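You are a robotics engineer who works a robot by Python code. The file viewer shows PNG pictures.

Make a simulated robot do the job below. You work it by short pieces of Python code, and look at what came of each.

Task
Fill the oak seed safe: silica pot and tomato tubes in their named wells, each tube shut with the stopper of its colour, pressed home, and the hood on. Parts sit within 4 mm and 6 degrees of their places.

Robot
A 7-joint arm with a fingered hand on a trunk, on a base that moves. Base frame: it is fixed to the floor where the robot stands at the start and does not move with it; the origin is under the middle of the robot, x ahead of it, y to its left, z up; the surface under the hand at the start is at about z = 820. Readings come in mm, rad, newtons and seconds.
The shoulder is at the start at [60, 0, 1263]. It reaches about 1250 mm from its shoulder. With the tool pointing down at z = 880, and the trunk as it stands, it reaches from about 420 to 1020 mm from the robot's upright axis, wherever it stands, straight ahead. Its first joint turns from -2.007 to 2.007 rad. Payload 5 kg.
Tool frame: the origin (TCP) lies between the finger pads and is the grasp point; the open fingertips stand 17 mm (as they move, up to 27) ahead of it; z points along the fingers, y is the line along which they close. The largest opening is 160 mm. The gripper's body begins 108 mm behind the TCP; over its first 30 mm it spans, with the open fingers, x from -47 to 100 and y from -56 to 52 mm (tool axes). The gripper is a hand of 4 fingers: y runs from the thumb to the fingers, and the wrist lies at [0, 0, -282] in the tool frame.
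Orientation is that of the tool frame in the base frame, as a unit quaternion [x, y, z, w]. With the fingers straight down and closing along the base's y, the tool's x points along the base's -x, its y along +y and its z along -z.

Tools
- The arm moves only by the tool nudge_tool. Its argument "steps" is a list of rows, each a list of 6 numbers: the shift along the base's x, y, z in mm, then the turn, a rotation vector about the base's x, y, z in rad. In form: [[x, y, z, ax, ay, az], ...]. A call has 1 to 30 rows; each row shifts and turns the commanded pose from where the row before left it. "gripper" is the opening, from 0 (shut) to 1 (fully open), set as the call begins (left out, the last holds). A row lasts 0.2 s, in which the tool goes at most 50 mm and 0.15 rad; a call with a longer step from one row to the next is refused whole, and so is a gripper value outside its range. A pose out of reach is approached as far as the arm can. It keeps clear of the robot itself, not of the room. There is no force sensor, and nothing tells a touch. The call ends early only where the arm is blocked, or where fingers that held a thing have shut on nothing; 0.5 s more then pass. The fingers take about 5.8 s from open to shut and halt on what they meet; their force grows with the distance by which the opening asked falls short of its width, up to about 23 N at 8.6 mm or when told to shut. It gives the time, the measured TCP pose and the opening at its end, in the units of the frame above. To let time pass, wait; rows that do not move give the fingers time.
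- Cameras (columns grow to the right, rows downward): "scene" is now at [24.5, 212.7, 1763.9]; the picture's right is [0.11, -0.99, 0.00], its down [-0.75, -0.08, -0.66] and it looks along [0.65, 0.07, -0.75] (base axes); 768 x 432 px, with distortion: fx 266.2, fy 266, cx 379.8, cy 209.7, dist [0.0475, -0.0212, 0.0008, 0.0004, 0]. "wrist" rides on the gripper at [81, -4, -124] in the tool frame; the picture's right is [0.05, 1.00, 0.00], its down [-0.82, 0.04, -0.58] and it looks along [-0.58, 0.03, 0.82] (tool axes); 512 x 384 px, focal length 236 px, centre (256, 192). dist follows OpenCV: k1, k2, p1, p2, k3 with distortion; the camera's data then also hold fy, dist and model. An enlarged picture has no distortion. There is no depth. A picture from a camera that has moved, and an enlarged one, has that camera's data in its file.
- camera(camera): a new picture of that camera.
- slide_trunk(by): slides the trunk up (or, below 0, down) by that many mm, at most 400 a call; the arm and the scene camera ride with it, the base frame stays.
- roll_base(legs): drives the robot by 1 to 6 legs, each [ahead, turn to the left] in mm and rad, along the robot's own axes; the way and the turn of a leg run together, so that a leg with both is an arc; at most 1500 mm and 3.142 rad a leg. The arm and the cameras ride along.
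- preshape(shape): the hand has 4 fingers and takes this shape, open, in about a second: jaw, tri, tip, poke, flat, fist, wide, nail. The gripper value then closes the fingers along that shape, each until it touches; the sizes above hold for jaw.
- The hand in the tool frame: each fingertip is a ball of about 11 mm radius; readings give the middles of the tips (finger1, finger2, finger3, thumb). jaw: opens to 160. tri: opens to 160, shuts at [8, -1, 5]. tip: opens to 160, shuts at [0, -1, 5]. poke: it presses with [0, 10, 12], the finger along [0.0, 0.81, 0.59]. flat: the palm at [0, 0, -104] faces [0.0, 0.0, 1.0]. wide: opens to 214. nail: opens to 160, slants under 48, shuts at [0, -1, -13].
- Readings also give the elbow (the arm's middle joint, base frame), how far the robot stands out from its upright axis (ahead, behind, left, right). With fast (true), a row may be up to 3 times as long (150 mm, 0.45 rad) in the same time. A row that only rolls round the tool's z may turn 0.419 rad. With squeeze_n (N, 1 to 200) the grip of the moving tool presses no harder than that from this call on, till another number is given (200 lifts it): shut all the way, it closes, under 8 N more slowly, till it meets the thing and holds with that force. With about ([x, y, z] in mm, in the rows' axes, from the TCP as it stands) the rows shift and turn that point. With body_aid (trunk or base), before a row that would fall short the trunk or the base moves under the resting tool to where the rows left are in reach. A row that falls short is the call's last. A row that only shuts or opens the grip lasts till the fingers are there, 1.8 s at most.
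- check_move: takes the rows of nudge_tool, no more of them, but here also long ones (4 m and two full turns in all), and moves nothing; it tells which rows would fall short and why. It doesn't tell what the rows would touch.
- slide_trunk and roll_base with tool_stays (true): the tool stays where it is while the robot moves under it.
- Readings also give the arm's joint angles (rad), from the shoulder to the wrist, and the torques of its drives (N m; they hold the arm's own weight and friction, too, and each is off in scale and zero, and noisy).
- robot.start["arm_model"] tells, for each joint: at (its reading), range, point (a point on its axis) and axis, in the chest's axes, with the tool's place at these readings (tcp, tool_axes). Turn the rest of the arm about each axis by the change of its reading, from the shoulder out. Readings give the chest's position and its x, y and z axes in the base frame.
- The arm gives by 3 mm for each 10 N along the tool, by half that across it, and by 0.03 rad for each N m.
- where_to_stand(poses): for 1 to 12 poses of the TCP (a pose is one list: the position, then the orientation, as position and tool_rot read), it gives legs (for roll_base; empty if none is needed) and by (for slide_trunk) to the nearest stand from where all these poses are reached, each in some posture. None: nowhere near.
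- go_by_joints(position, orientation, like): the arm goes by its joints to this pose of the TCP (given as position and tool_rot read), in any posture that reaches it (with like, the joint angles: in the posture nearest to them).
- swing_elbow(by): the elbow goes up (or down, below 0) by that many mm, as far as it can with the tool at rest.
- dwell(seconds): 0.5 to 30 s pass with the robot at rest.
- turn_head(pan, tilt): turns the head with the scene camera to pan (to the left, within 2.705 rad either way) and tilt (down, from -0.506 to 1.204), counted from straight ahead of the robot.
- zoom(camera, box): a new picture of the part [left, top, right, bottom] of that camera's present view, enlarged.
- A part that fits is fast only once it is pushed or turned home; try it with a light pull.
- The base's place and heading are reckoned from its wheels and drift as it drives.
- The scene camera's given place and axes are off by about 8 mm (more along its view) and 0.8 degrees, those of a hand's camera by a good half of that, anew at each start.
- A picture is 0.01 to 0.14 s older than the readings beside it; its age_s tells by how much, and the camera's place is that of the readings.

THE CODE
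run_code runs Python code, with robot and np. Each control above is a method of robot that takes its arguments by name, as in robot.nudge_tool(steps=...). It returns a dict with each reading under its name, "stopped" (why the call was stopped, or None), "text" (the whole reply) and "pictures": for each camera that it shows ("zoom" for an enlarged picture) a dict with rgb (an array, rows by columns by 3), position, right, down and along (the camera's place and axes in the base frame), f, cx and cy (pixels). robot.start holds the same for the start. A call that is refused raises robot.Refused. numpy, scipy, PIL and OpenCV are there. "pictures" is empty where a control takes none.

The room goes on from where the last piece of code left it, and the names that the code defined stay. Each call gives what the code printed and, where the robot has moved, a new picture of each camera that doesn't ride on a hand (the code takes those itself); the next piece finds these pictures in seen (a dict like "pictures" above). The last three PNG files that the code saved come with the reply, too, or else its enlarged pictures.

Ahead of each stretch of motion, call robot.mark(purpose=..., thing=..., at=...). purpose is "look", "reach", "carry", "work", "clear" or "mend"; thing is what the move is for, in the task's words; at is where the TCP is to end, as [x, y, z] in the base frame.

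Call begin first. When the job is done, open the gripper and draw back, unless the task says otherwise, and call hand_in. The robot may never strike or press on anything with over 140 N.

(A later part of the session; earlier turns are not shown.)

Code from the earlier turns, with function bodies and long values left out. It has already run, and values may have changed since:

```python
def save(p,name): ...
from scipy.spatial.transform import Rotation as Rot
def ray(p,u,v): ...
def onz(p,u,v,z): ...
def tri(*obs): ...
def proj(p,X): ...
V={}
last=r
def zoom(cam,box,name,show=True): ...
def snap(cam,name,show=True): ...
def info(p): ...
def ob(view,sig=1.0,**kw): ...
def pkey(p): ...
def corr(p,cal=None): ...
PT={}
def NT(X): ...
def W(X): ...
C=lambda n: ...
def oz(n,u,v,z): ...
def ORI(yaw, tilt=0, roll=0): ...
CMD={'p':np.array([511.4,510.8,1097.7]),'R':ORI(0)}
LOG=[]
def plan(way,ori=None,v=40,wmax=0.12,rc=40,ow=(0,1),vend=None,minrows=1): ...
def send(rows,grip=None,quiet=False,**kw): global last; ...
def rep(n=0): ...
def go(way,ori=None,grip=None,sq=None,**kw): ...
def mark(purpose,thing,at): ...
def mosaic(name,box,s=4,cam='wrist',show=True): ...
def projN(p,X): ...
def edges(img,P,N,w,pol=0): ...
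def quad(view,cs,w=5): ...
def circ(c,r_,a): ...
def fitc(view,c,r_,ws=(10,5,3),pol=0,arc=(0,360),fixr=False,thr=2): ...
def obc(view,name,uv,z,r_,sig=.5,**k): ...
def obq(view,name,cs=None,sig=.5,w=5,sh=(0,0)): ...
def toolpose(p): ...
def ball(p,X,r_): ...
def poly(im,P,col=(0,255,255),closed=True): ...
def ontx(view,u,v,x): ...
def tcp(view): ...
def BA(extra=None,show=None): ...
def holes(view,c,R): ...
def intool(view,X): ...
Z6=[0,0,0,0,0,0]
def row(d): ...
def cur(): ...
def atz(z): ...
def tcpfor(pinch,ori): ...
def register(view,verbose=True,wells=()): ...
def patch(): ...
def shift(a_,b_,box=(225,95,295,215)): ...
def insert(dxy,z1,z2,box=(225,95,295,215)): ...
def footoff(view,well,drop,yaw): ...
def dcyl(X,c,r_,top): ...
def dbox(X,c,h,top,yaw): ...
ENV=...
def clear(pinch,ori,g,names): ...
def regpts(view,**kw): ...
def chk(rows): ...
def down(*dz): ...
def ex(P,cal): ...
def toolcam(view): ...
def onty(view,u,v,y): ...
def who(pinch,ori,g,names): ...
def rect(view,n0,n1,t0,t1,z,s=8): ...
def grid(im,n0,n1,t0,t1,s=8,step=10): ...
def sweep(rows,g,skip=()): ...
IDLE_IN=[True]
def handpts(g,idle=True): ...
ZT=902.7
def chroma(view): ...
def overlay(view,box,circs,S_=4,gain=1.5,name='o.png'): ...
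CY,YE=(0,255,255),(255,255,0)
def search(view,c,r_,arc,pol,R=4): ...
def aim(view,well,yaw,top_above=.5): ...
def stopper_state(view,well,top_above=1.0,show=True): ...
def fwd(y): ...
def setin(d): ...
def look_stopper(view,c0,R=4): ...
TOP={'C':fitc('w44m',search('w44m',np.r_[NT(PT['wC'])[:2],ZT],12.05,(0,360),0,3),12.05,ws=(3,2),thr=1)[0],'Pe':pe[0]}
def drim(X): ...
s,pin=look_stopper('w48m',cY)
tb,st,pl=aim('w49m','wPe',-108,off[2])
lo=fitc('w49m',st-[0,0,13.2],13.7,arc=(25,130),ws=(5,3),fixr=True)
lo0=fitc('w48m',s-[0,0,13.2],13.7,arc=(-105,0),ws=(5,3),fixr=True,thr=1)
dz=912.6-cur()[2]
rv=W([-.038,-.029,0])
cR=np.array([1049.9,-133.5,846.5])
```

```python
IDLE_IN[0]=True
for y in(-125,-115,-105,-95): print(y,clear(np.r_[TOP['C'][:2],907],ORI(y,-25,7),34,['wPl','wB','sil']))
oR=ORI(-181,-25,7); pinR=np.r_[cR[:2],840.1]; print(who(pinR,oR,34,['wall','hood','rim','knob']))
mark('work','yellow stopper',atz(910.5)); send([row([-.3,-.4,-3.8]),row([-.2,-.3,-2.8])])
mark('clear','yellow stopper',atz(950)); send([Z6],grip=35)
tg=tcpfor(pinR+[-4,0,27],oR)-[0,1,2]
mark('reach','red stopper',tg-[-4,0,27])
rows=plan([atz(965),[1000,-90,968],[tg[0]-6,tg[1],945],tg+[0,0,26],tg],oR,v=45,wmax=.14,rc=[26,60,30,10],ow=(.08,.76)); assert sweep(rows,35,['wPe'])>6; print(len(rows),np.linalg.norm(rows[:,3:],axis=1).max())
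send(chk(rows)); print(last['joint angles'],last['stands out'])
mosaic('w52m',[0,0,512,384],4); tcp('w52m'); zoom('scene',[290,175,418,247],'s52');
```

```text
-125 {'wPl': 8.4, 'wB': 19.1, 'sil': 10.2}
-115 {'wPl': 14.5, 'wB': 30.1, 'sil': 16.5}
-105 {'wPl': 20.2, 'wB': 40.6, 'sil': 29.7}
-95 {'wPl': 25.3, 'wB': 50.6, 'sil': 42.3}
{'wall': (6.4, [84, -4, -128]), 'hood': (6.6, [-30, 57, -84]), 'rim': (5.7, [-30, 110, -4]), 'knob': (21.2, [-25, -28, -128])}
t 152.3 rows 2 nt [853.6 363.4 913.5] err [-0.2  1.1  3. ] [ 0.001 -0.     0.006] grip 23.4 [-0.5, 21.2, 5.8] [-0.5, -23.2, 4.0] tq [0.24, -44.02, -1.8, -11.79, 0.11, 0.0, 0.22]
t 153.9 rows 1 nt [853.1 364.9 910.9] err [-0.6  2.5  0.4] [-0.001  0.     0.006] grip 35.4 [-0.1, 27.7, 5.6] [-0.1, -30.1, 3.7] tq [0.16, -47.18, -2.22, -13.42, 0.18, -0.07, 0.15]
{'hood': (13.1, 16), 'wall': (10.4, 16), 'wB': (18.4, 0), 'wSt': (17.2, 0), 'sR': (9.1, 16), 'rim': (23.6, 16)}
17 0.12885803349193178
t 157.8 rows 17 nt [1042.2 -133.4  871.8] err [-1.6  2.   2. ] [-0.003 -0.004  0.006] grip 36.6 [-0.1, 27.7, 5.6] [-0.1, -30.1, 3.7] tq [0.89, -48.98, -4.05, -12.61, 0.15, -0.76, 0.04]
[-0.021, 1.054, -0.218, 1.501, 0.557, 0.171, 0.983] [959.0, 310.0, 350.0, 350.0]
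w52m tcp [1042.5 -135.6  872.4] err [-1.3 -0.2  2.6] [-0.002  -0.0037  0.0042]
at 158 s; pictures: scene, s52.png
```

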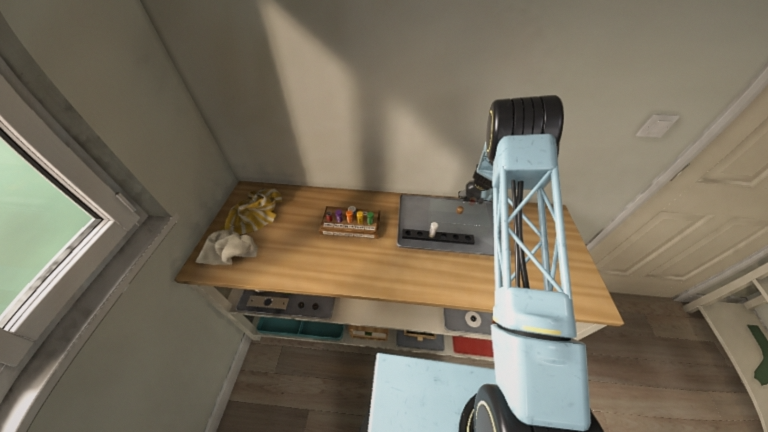

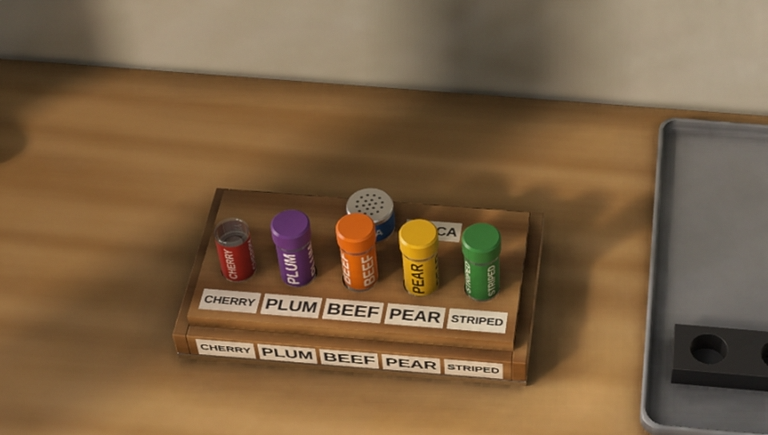

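View /workdir/runs/start0/w52m.png

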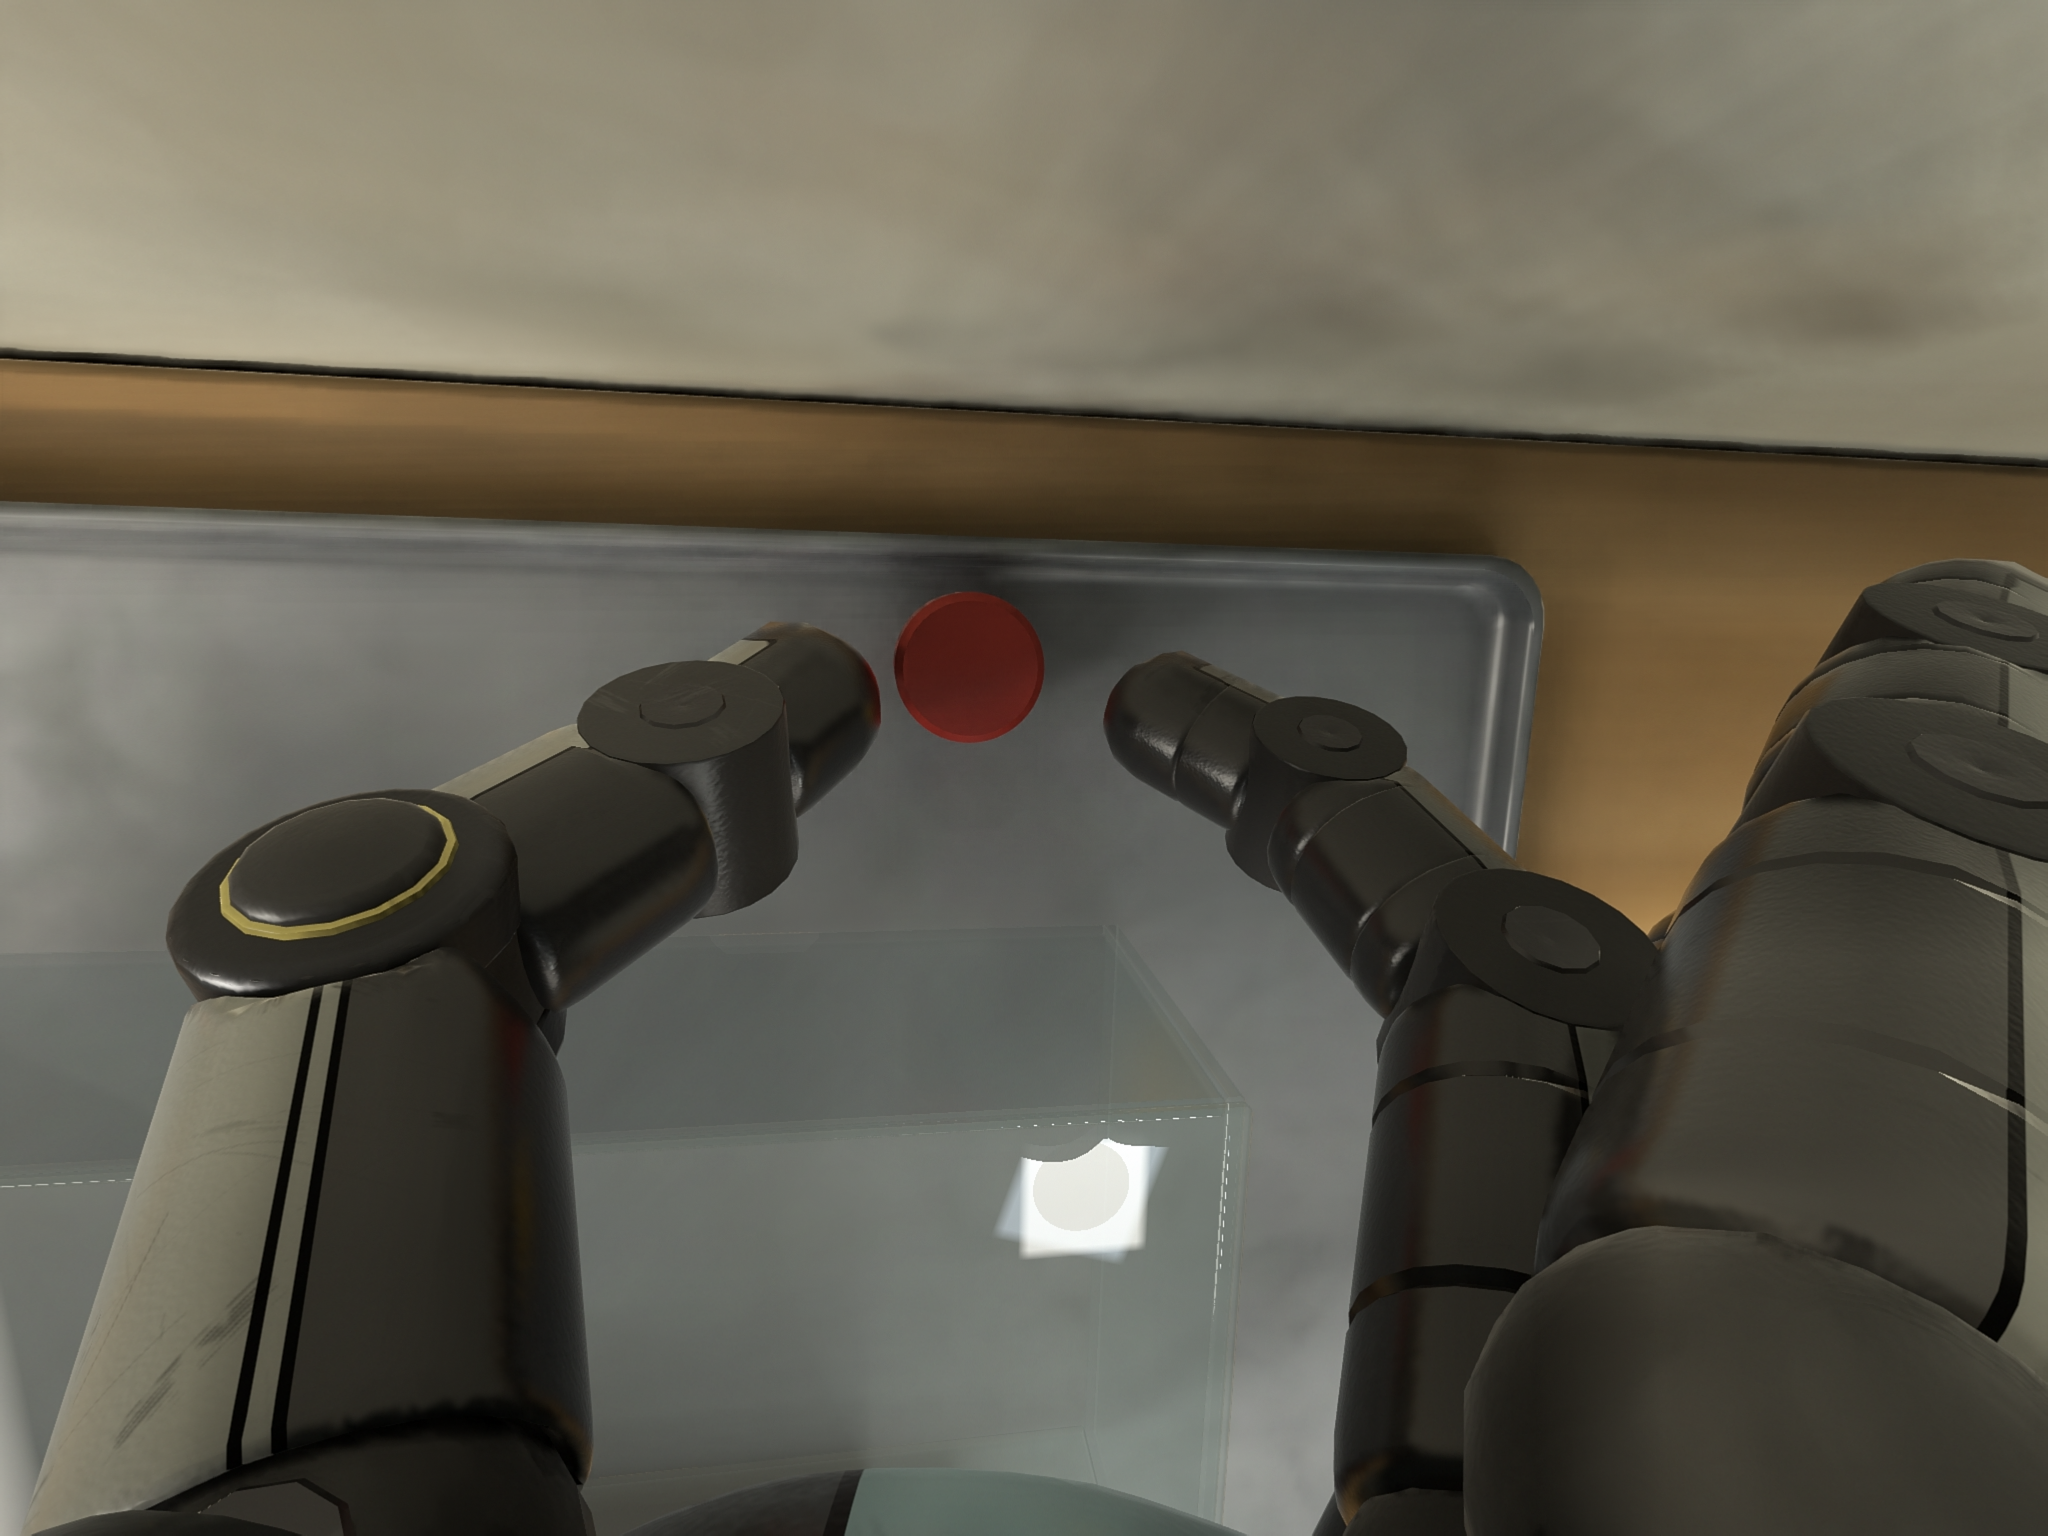

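```python
c=fitc('w52m',search('w52m',cR-[0,0,1.5],13.6,(0,360),0),13.6,ws=(3,2),thr=1); o=NT(toolpose(V['w52m'])[0]); offs=o-cur(); print(c,'off',offs,'hood',oz('w52m',1118,925,824.6),'edge',oz('w52m',1000,411,821))
assert np.linalg.norm(c[0][:2]-cR[:2])<3.5 and c[3]>.9
cR2=np.r_[c[0][:2],846.5]; tg=tcpfor(np.r_[cR2[:2],840.2],oR)+NT(oR.apply([0,-.5,0]))-[offs[0],offs[1],2.1]
mark('reach','red stopper',tg); go([tg+[0,0,18],tg],v=10,rc=4)
mosaic('w53m',[60,40,460,270],4); tcp('w53m')
c=fitc('w53m',search('w53m',cR2-[0,0,1.5],13.6,(0,360),0),13.6,ws=(3,2),thr=1); s=c[0]+[0,0,1.5]; o=NT(toolpose(V['w53m'])[0]); print(c,'pinch',o+NT(oR.apply([0,-1,5])))
```

```text
(array([1049.92938762, -134.35665543,  845.        ]), np.float64(13.572381171023506), array([969.72536034, 667.94097108]), 1.0) off [-1.27683561 -0.19362175  2.64332726] hood [ 993.6 -170.5  824.6] edge [1098.9 -141.   821. ]
t 159.3 rows 5 nt [1049.5 -132.4  846.5] err [0.4 2.2 3.8] [ 0.001 -0.006  0.007] grip 36.2 [-0.1, 27.7, 5.6] [0.1, -29.4, 4.8] tq [0.6, -43.87, -4.49, -10.01, 0.01, -0.49, -0.07]
w53m tcp [1049.4 -132.9  848.7] err [0.3 1.7 6. ] [ 0.0001 -0.0059  0.0052]
(array([1050.10023603, -134.09908725,  845.        ]), np.float64(13.636662126921106), array([757.7303381, 562.5633312]), 1.0) pinch [1051.5227328  -132.47715842  844.12675229]
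at 159 s; pictures: scene, w53m.png
```

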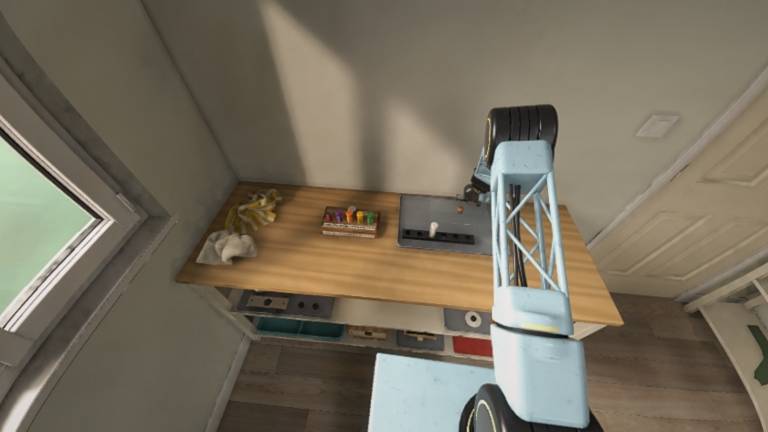

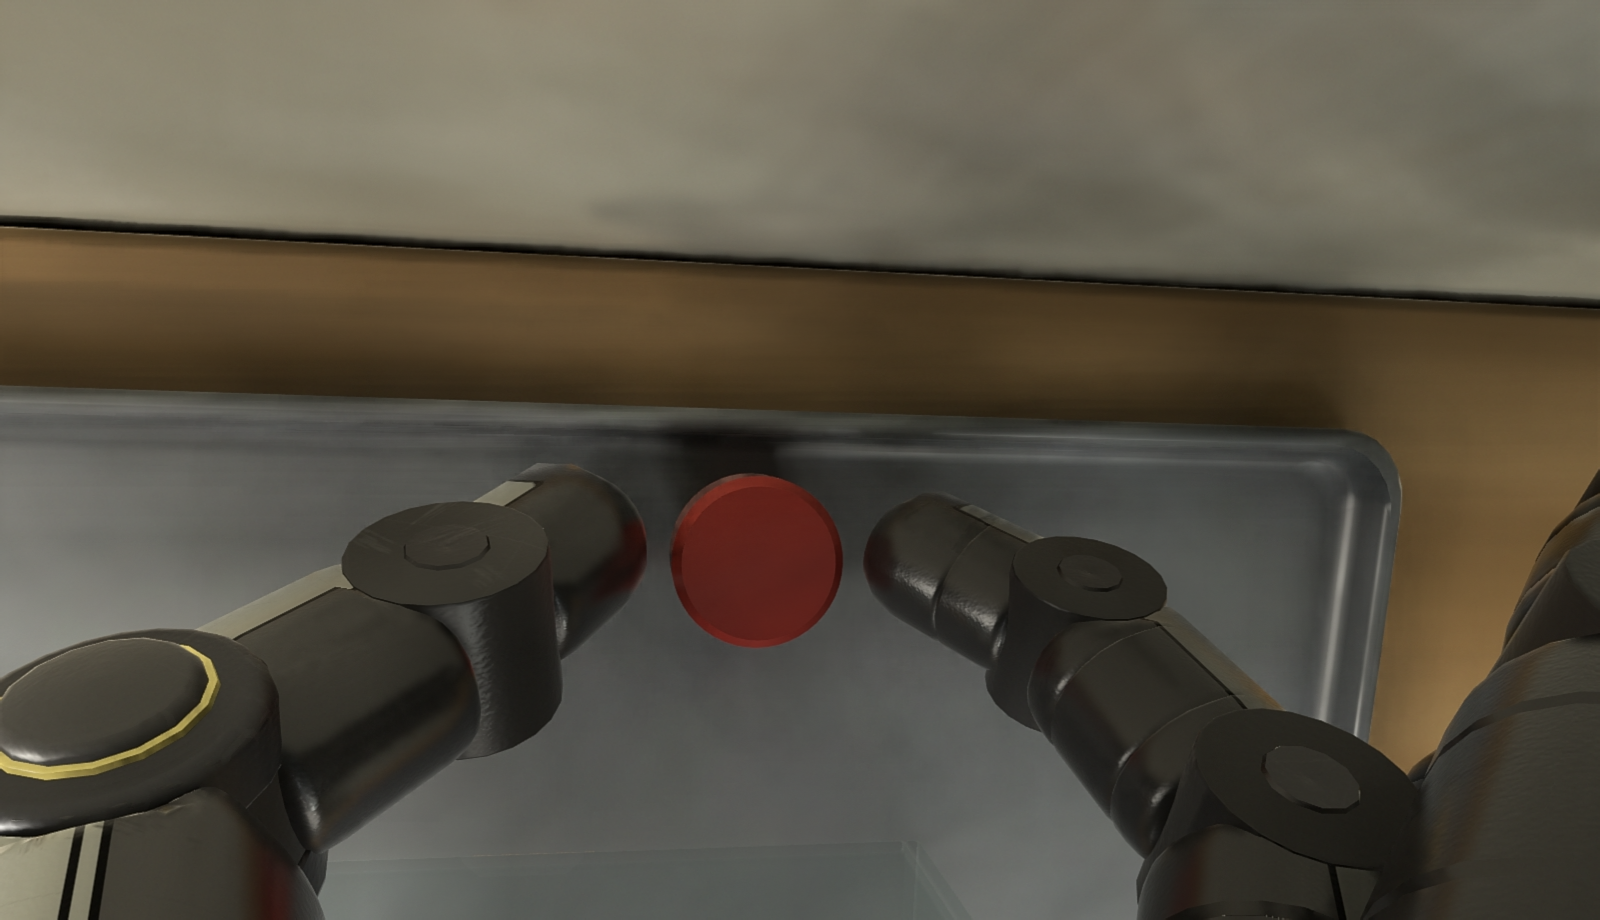

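```python
print(last['stands out'])
for l in LOG:
    if 127<l['clock']<128 or 147<l['clock']<148 or 119<l['clock']<120:
        R=Rot.from_quat(l['tool_rot']); H,lab=handpts(24); X=NT(R.apply(H[:,:3])+l['position']-np.r_[119.2,6.6,0]); a_=X[:,1]+H[:,3]
        print(l['clock'],l['stands out'],'model left',a_.max().round(1),H[a_.argmax()])
pin=np.array([1051.5,-132.5,843.3]); IDLE_IN[0]=False
H,lab=handpts(36); X=NT(oR.apply(H[:,:3]))+tcpfor(pin,oR); dd=ENV['hood'](X)-H[:,3]
print({int(j):round(float(dd[lab==j].min()),1) for j in set(lab)})
for y in(-181,-184,-187):
    for tl in(-25,-23,-22,-21):
        o_=ORI(y,tl,5); X=NT(o_.apply(H[:,:3]))+tcpfor([1050,-134.2,840.5],o_); dd=ENV['hood'](X)-H[:,3]; dw=ENV['wall'](X)-H[:,3]
        print(y,tl,'thumb',dd[lab==1].min().round(1),'f3',dd[lab==2].min().round(1),'wall',dw.min().round(1),'rim',(ENV['rim'](X)-H[:,3]).min().round(1))
print('hood corner',oz('w53m',919,840,824.6))
```

```text
[966.0, 310.0, 350.0, 350.0]
119.6 [881.0, 310.0, 350.0, 350.0] model left -90.0 [  84.   -4. -128.   22.]
127.5 [849.0, 310.0, 579.0, 350.0] model left 574.9 [  84.   -4. -128.   22.]
147.9 [864.0, 310.0, 454.0, 350.0] model left 454.0 [  84.   -4. -128.   22.]
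{0: 16.7, 1: 9.8, 2: 8.5, 3: 49.8, 4: 89.2, 5: 55.2, 6: 20.5, 7: 27.3, 8: 45.7, 9: 51.6, 20: 29.1}
-181 -25 thumb 8.0 f3 7.5 wall 6.5 rim 8.0
-181 -23 thumb 10.9 f3 9.4 wall 1.0 rim 8.0
-181 -22 thumb 12.2 f3 10.1 wall -1.7 rim 8.0
-181 -21 thumb 13.6 f3 10.8 wall -4.4 rim 8.0
-184 -25 thumb 10.5 f3 5.3 wall 5.7 rim 6.5
-184 -23 thumb 13.5 f3 7.0 wall 0.3 rim 6.5
-184 -22 thumb 14.9 f3 7.9 wall -2.4 rim 6.5
-184 -21 thumb 16.4 f3 8.8 wall -5.1 rim 6.5
-187 -25 thumb 13.2 f3 3.1 wall 5.0 rim 5.0
-187 -23 thumb 16.2 f3 5.0 wall -0.4 rim 5.0
-187 -22 thumb 17.6 f3 6.0 wall -3.1 rim 5.0
-187 -21 thumb 19.1 f3 6.9 wall -5.7 rim 5.0
hood corner [ 993.7 -170.4  824.6]
at 159 s; pictures: none, as the robot has not moved
```

```python
print(LOG[-2]['fingertips'],LOG[-1]['fingertips'],LOG[-1]['joint angles'],LOG[-1]['elbow'],LOG[-1]['chest position'],LOG[-1]['chest axes'])
mosaic('w54m',[0,130,512,384],3); tcp('w54m'); zoom('scene',[440,170,520,215],'s54');
```

```text
[[30.0, 123.2, -12.5], [-0.1, 27.7, 5.6], [-29.3, 122.8, -13.6], [-0.1, -30.1, 3.7]] [[30.0, 123.2, -12.5], [-0.1, 27.7, 5.6], [-29.3, 122.8, -13.6], [0.1, -29.4, 4.8]] [-0.01, 1.1, -0.204, 1.463, 0.56, 0.161, 0.981] [641.9, 67.6, 1451.7] [119.9, 6.4, 1263.1] [[0.9925, 0.122, 0.0004], [-0.122, 0.9925, -0.0001], [-0.0004, 0.0001, 1.0]]
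w54m tcp [1049.4 -132.9  848.7] err [0.3 1.7 6. ] [ 0.0001 -0.0059  0.0052]
at 159 s; pictures: w54m.png, s54.png
```

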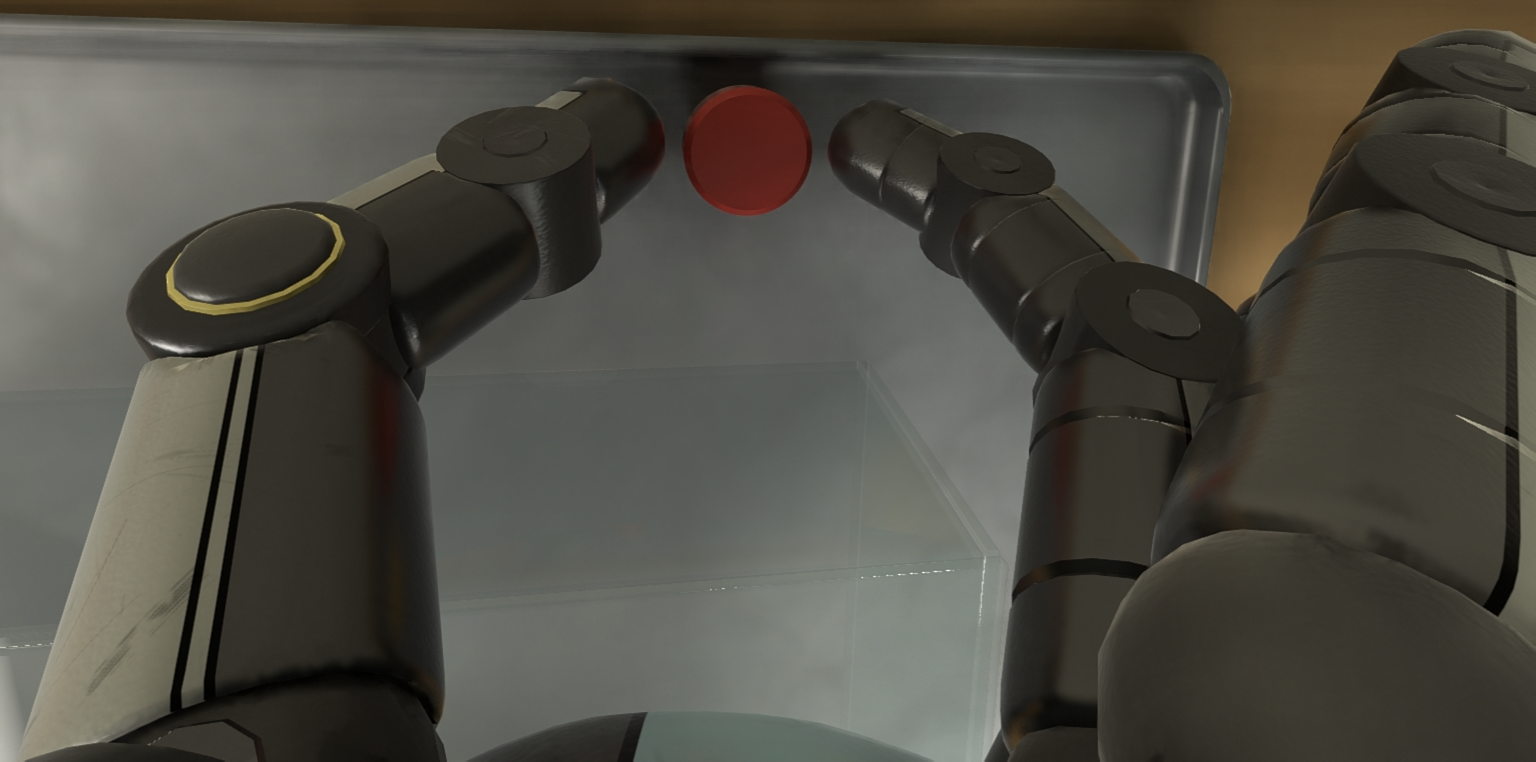

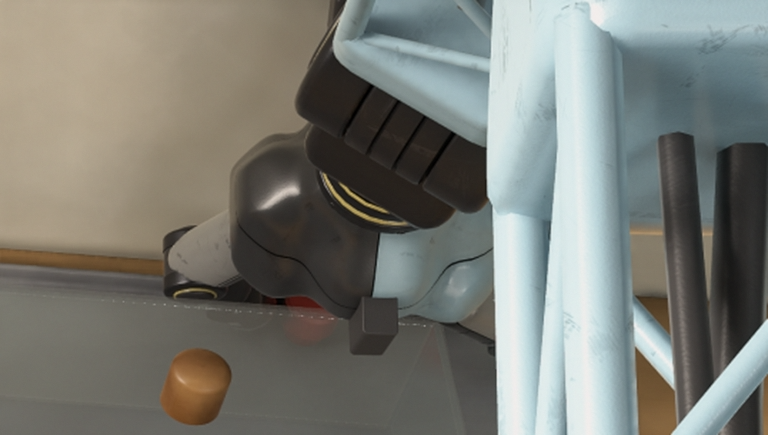

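```python
oR=ORI(-181,-23.5,2); print(who([1050.1,-134.1,842],oR,35,['wall','hood','rim']))
tg=tcpfor([1050.1,-134.1,842.0],oR)+NT(oR.apply([0,-.9,0]))-[-.5,1.1,2.3]
mark('reach','red stopper',tg); go([tg],oR,v=5,wmax=.06)
mosaic('w55m',[60,40,460,270],4); tcp('w55m')
c=fitc('w55m',search('w55m',cR2-[0,0,1.5],13.6,(0,360),0),13.6,ws=(3,2),thr=1); s=c[0]+[0,0,1.5]; o=NT(toolpose(V['w55m'])[0]); print(c,'pinch',o+NT(oR.apply([0,-1,5])))
```

```text
{'wall': (2.6, [84, -4, -128]), 'hood': (10.3, [-30, 52, -89]), 'rim': (4.9, [-30, 124, -14])}
t 160.2 rows 2 nt [1049.2 -133.7  844.8] err [0.6 1.9 0.5] [-0.002 -0.005  0.004] grip 36.6 [-0.1, 27.7, 5.6] [0.3, -30.9, 5.1] tq [-0.11, -49.13, -3.27, -13.23, 0.08, -0.47, 0.07]
w55m tcp [1048.8 -134.   847.3] err [0.2 1.6 3. ] [-0.0034 -0.004   0.0053]
(array([1050.46399175, -133.22932579,  845.        ]), np.float64(13.649163262293525), array([747.51891196, 557.22100434]), 1.0) pinch [1050.85620661 -133.220633    842.72416656]
at 160 s; pictures: scene, w55m.png
```

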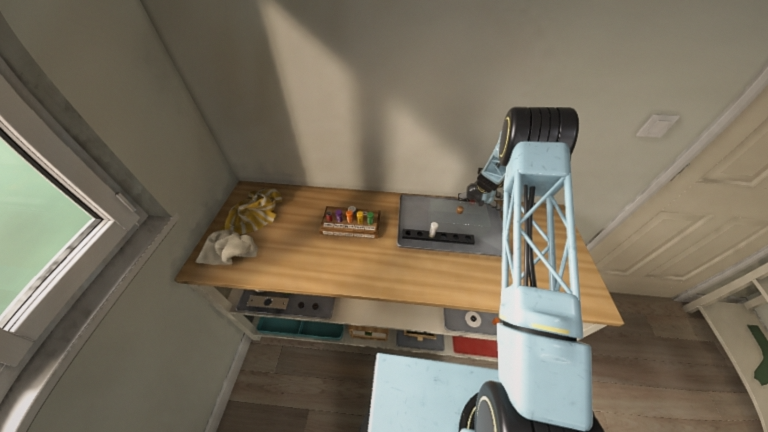

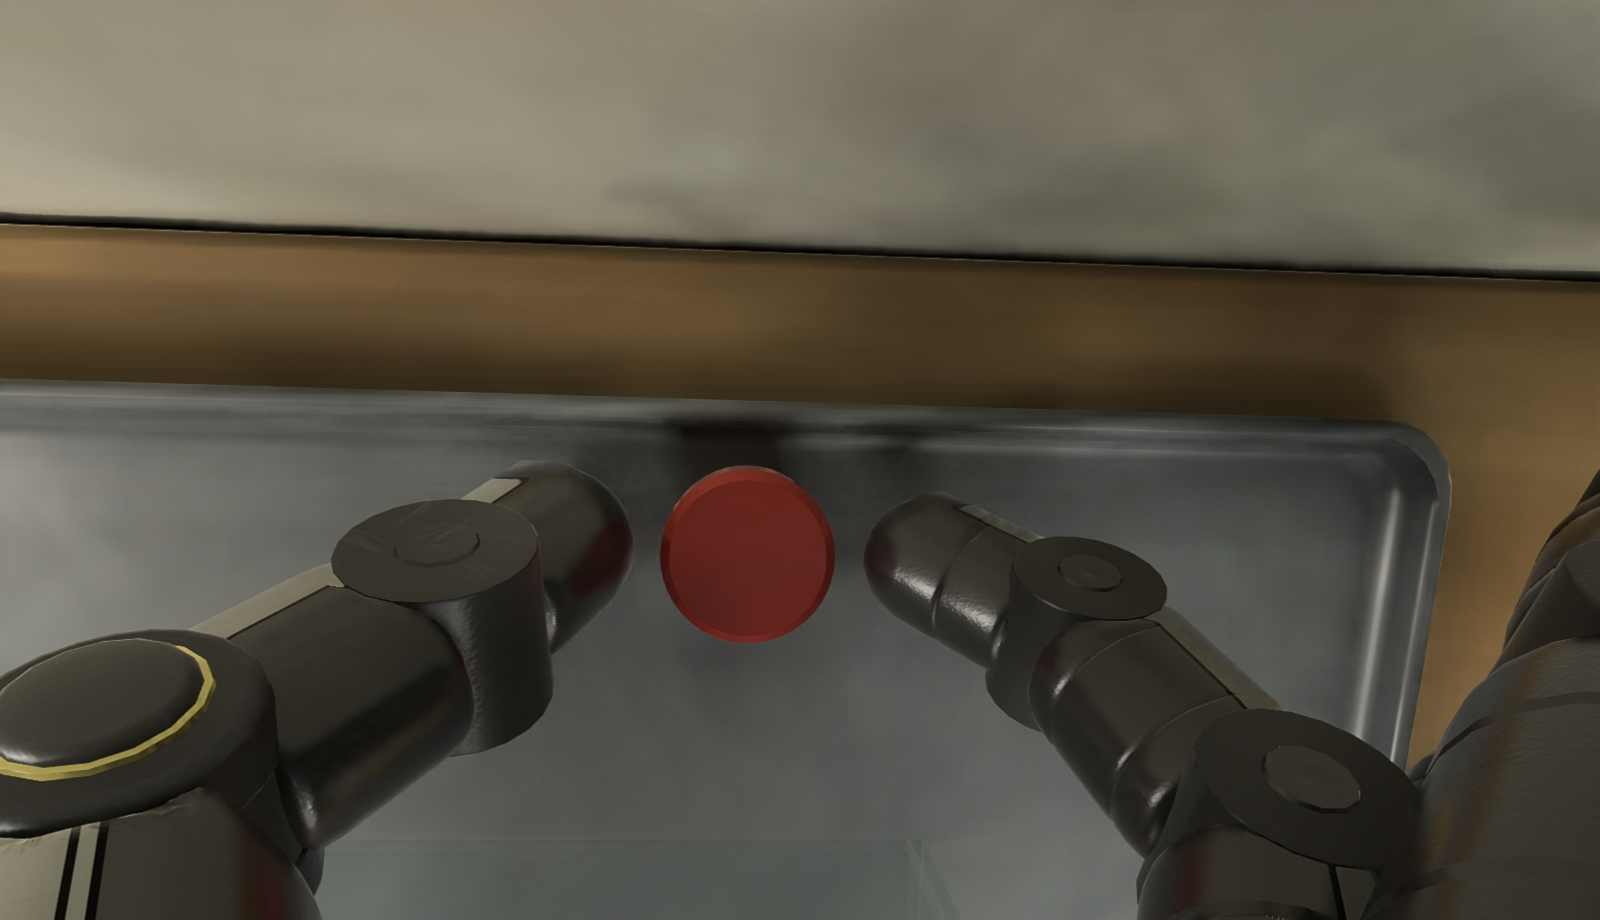

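```python
held=intool('w55m',W(s+[0,0,.8])); oS=ORI(-108,-23.5,2); off=NT(oS.apply(held)); print(off)
tg=np.r_[TOP['C'][:2],ZT+21.8+4]-off-[1.0,.9,2.2]
mark('carry','red stopper',tg-[0,0,12])
p0=CMD['p'].copy(); CMD['p']=p0+[0,0,-.8]
main=plan([atz(cur()[2]+25),cur()+[-14,0,122],[tg[0],tg[1],968],tg+[0,0,8]],oS,v=46,wmax=.14,rc=[8,40,26],ow=(.3,.92)); CMD['p']=p0
main[0,2]-=4;main[1,2]+=4
rows=np.r_[down(.2,.2,.2,.2),main,down(5,3)]; IDLE_IN[0]=True; sweep(rows,26,['sR']); print(len(rows)); assert sweep(rows,26,['sR','rim','wall'])>5
send(chk(rows),grip=19,squeeze_n=12); ENV.pop('sR'); print(last['joint angles'])
mosaic('w56m',[60,0,450,330],4); register('w56m'); zoom('scene',[290,175,418,247],'s56');
```

```text
[-0.2808529   1.78542598 -0.04770447]
{'hood': (8.2, 3), 'wall': (2.1, 4), 'wC': (10.8, 25), 'wPl': (17.8, 25), 'rim': (-2.8, 3)}
26
{'hood': (8.2, 3), 'wC': (10.8, 25), 'wPl': (17.8, 25)}
t 166.5 rows 26 nt [852.2 495.  928.2] err [0.5 1.8 1.9] [ 0.003 -0.003 -0.001] grip 24.5 [-0.5, 20.3, 6.1] [0.4, -23.1, 3.1] tq [1.01, -47.48, 2.46, -12.71, 0.3, -0.49, 0.04]
[-0.428, 0.948, 0.202, 1.548, 0.265, 0.332, 0.59]
w56m reg 151 med 0.04 ('tcp', array([853.18, 494.37, 929.88]), 'off', array([1.54, 1.18, 3.54]))
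at 167 s; pictures: scene, w56m.png, s56.png
```

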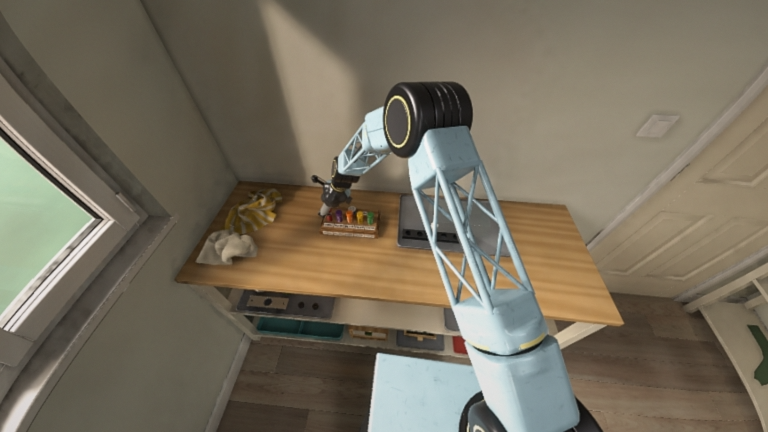

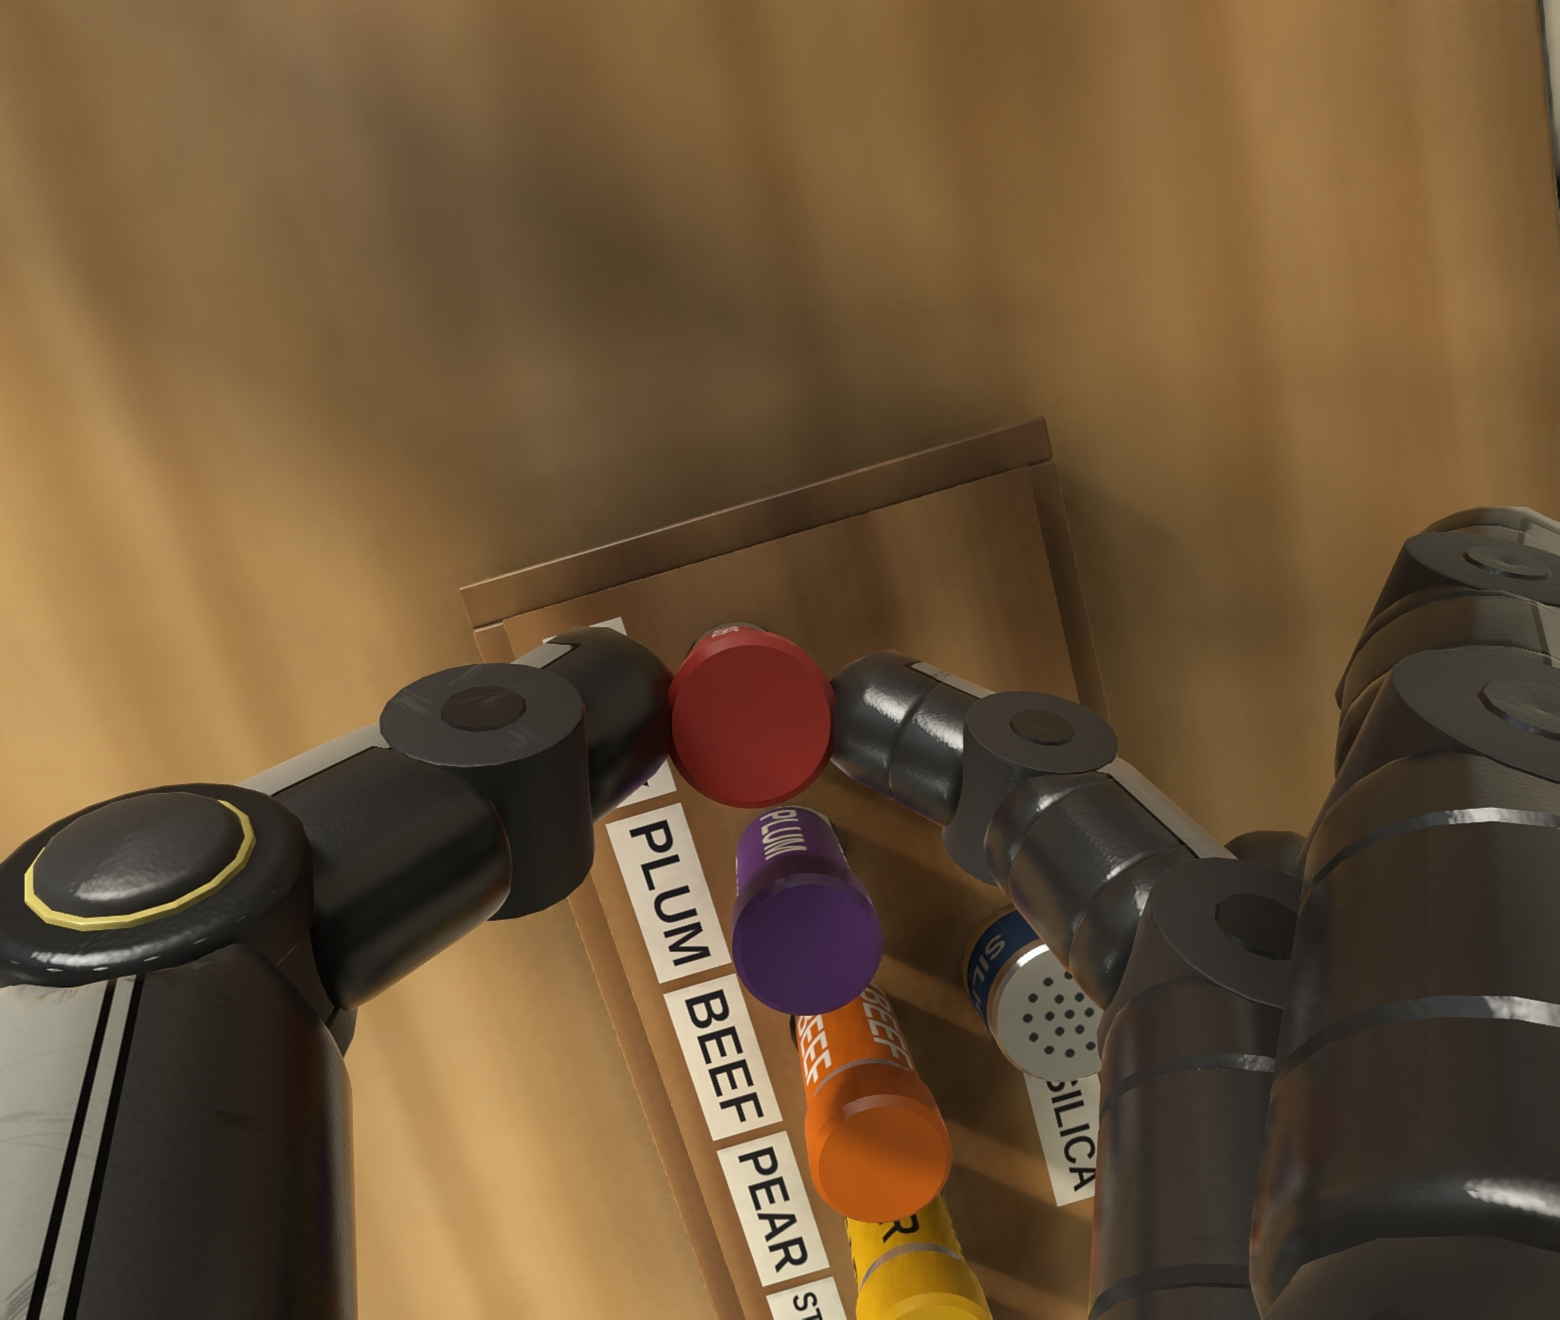

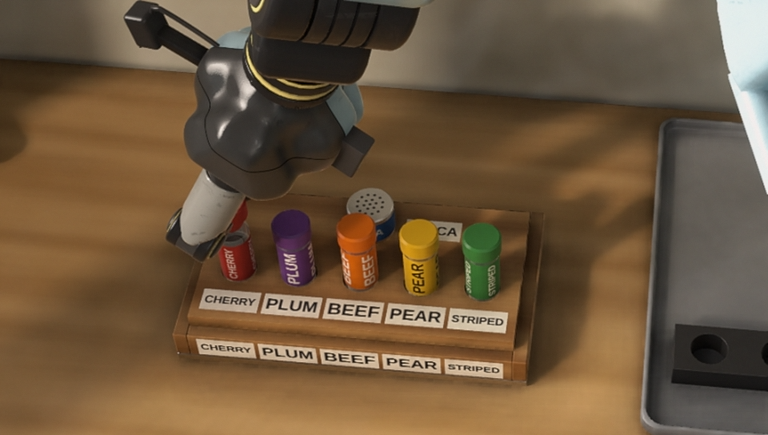

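```python
o=register('w56m',False); pin=o+NT(CMD['R'].apply([0,-1,5])); print('pinch',pin,'cam',NT(C('w56m')['position']))
st=fitc('w56m',NT(onz(C('w56m'),750,727,o[2]+.3)),12.1,ws=(4,2),thr=.5,pol=-1); print(st); st=st[0]
oc=fitc('w56m',st-[0,0,1.5],13.6,ws=(3,2),thr=1,arc=(190,320),fixr=True); print(oc)
lo=fitc('w56m',st-[0,0,13.2],13.65,ws=(6,3),thr=1,arc=(10,130),fixr=True); print(lo)
overlay('w56m',(650,600,850,830),[(st,12.1,YE),(st-[0,0,1.5],13.6,YE),(st-[0,0,13.2],13.6,CY)],S_=4,gain=1.8)
register('s56'); overlay('s56',(205,185,275,290),[(st,12.1,YE),(st-[0,0,13.2],13.6,YE),(st-[0,0,21.8],9.5,YE),(TOP['C'],12,CY)],S_=8,name='o2.png')
```

```text
pinch [852.9948642  496.51588634 925.2773029 ] cam [ 855.54642595  518.04929226 1073.68697623]
(array([853.18717876, 495.38589417, 930.19470952]), np.float64(12.175266504146451), array([751.07049705, 723.99885269]), 1.0)
(array([853.14336449, 495.31968793, 928.69470952]), 13.6, array([750.66306367, 722.98058852]), 1.0)
(array([853.11632321, 495.57772659, 916.99470952]), 13.65, array([748.34897991, 710.77046798]), 0.8111111111111111)
s56 reg 204 med 0.01
at 167 s; pictures: o.png, o2.png
```

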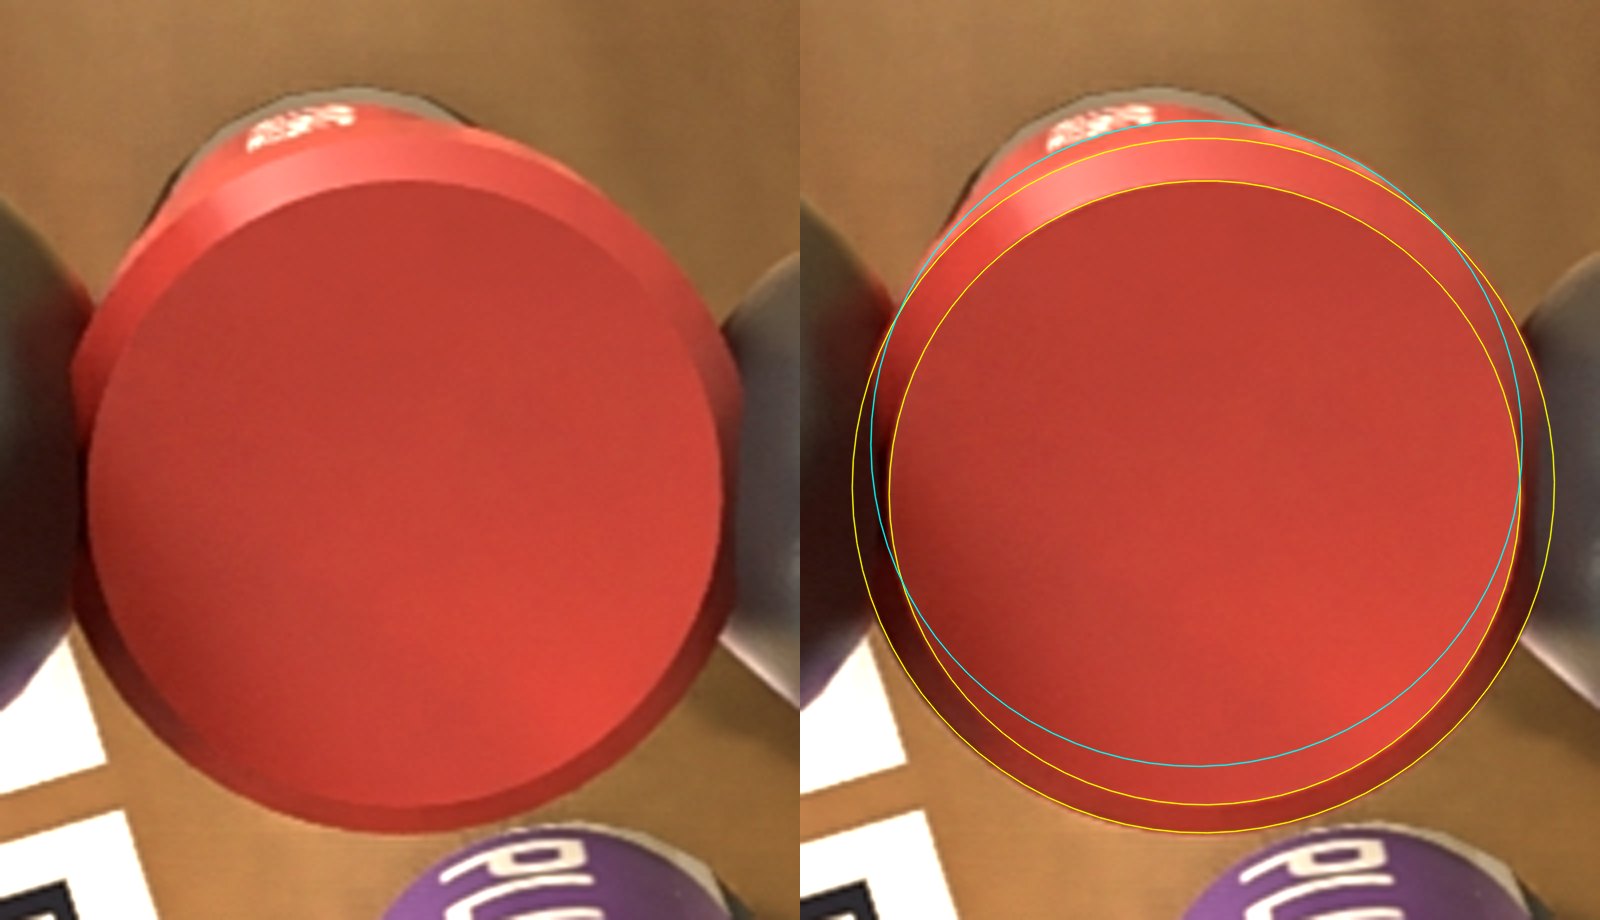

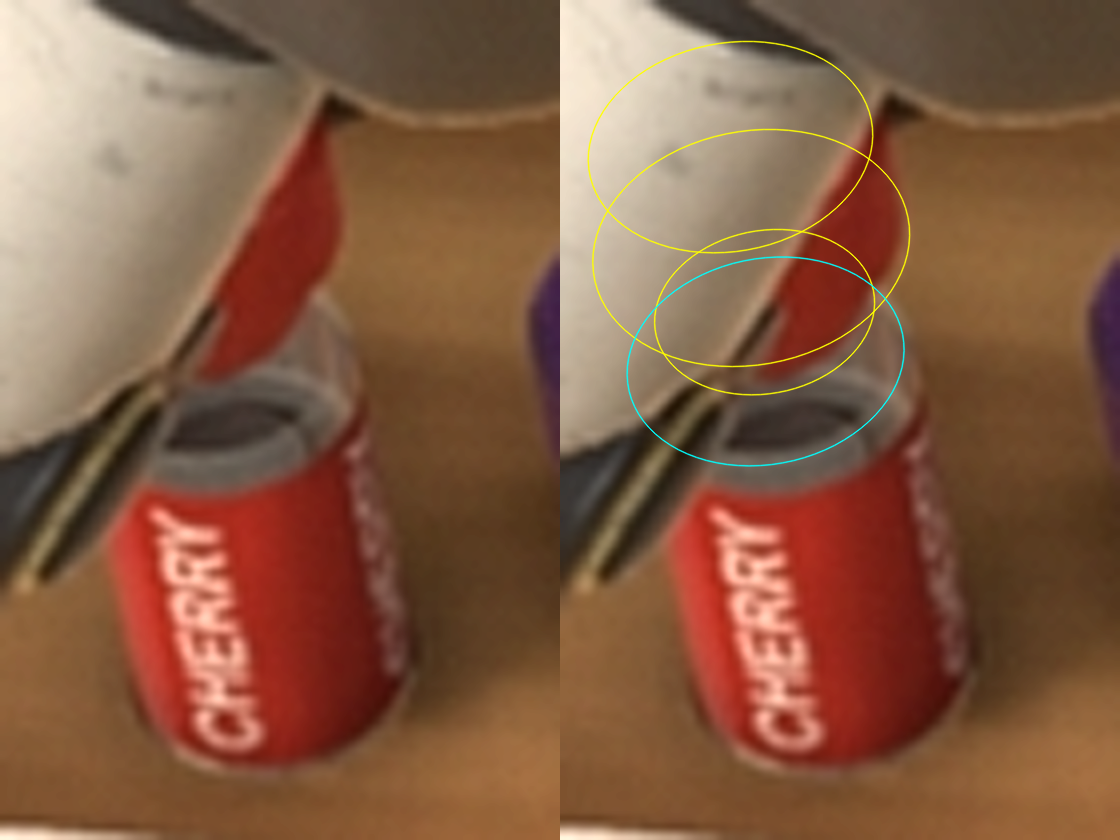

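```python
send([row([-.8,.15,-2.5])]+[row([0,0,-3.6])]*3); o,s_=stopper_state('w57m','wC',1.3); print(cur())
```

```text
t 167.9 rows 4 nt [851.6 494.7 915.2] err [0.8 1.4 2.2] [ 0.003 -0.003 -0.001] grip 24.5 [-0.5, 20.3, 6.1] [0.4, -23.1, 3.1] tq [-0.37, -46.86, 2.13, -12.22, 0.21, -0.56, 0.13]
w57m reg 63 med 0.03 ('tcp', array([852.56, 494.31, 916.25]), 'off', array([1.72, 0.97, 3.2 ]))
top [852.6  495.49 917.55] 12.07 [631.2 724.3] 1.0
[850.84036237 493.33813013 913.04770447]
at 168 s; pictures: scene, o.png
```

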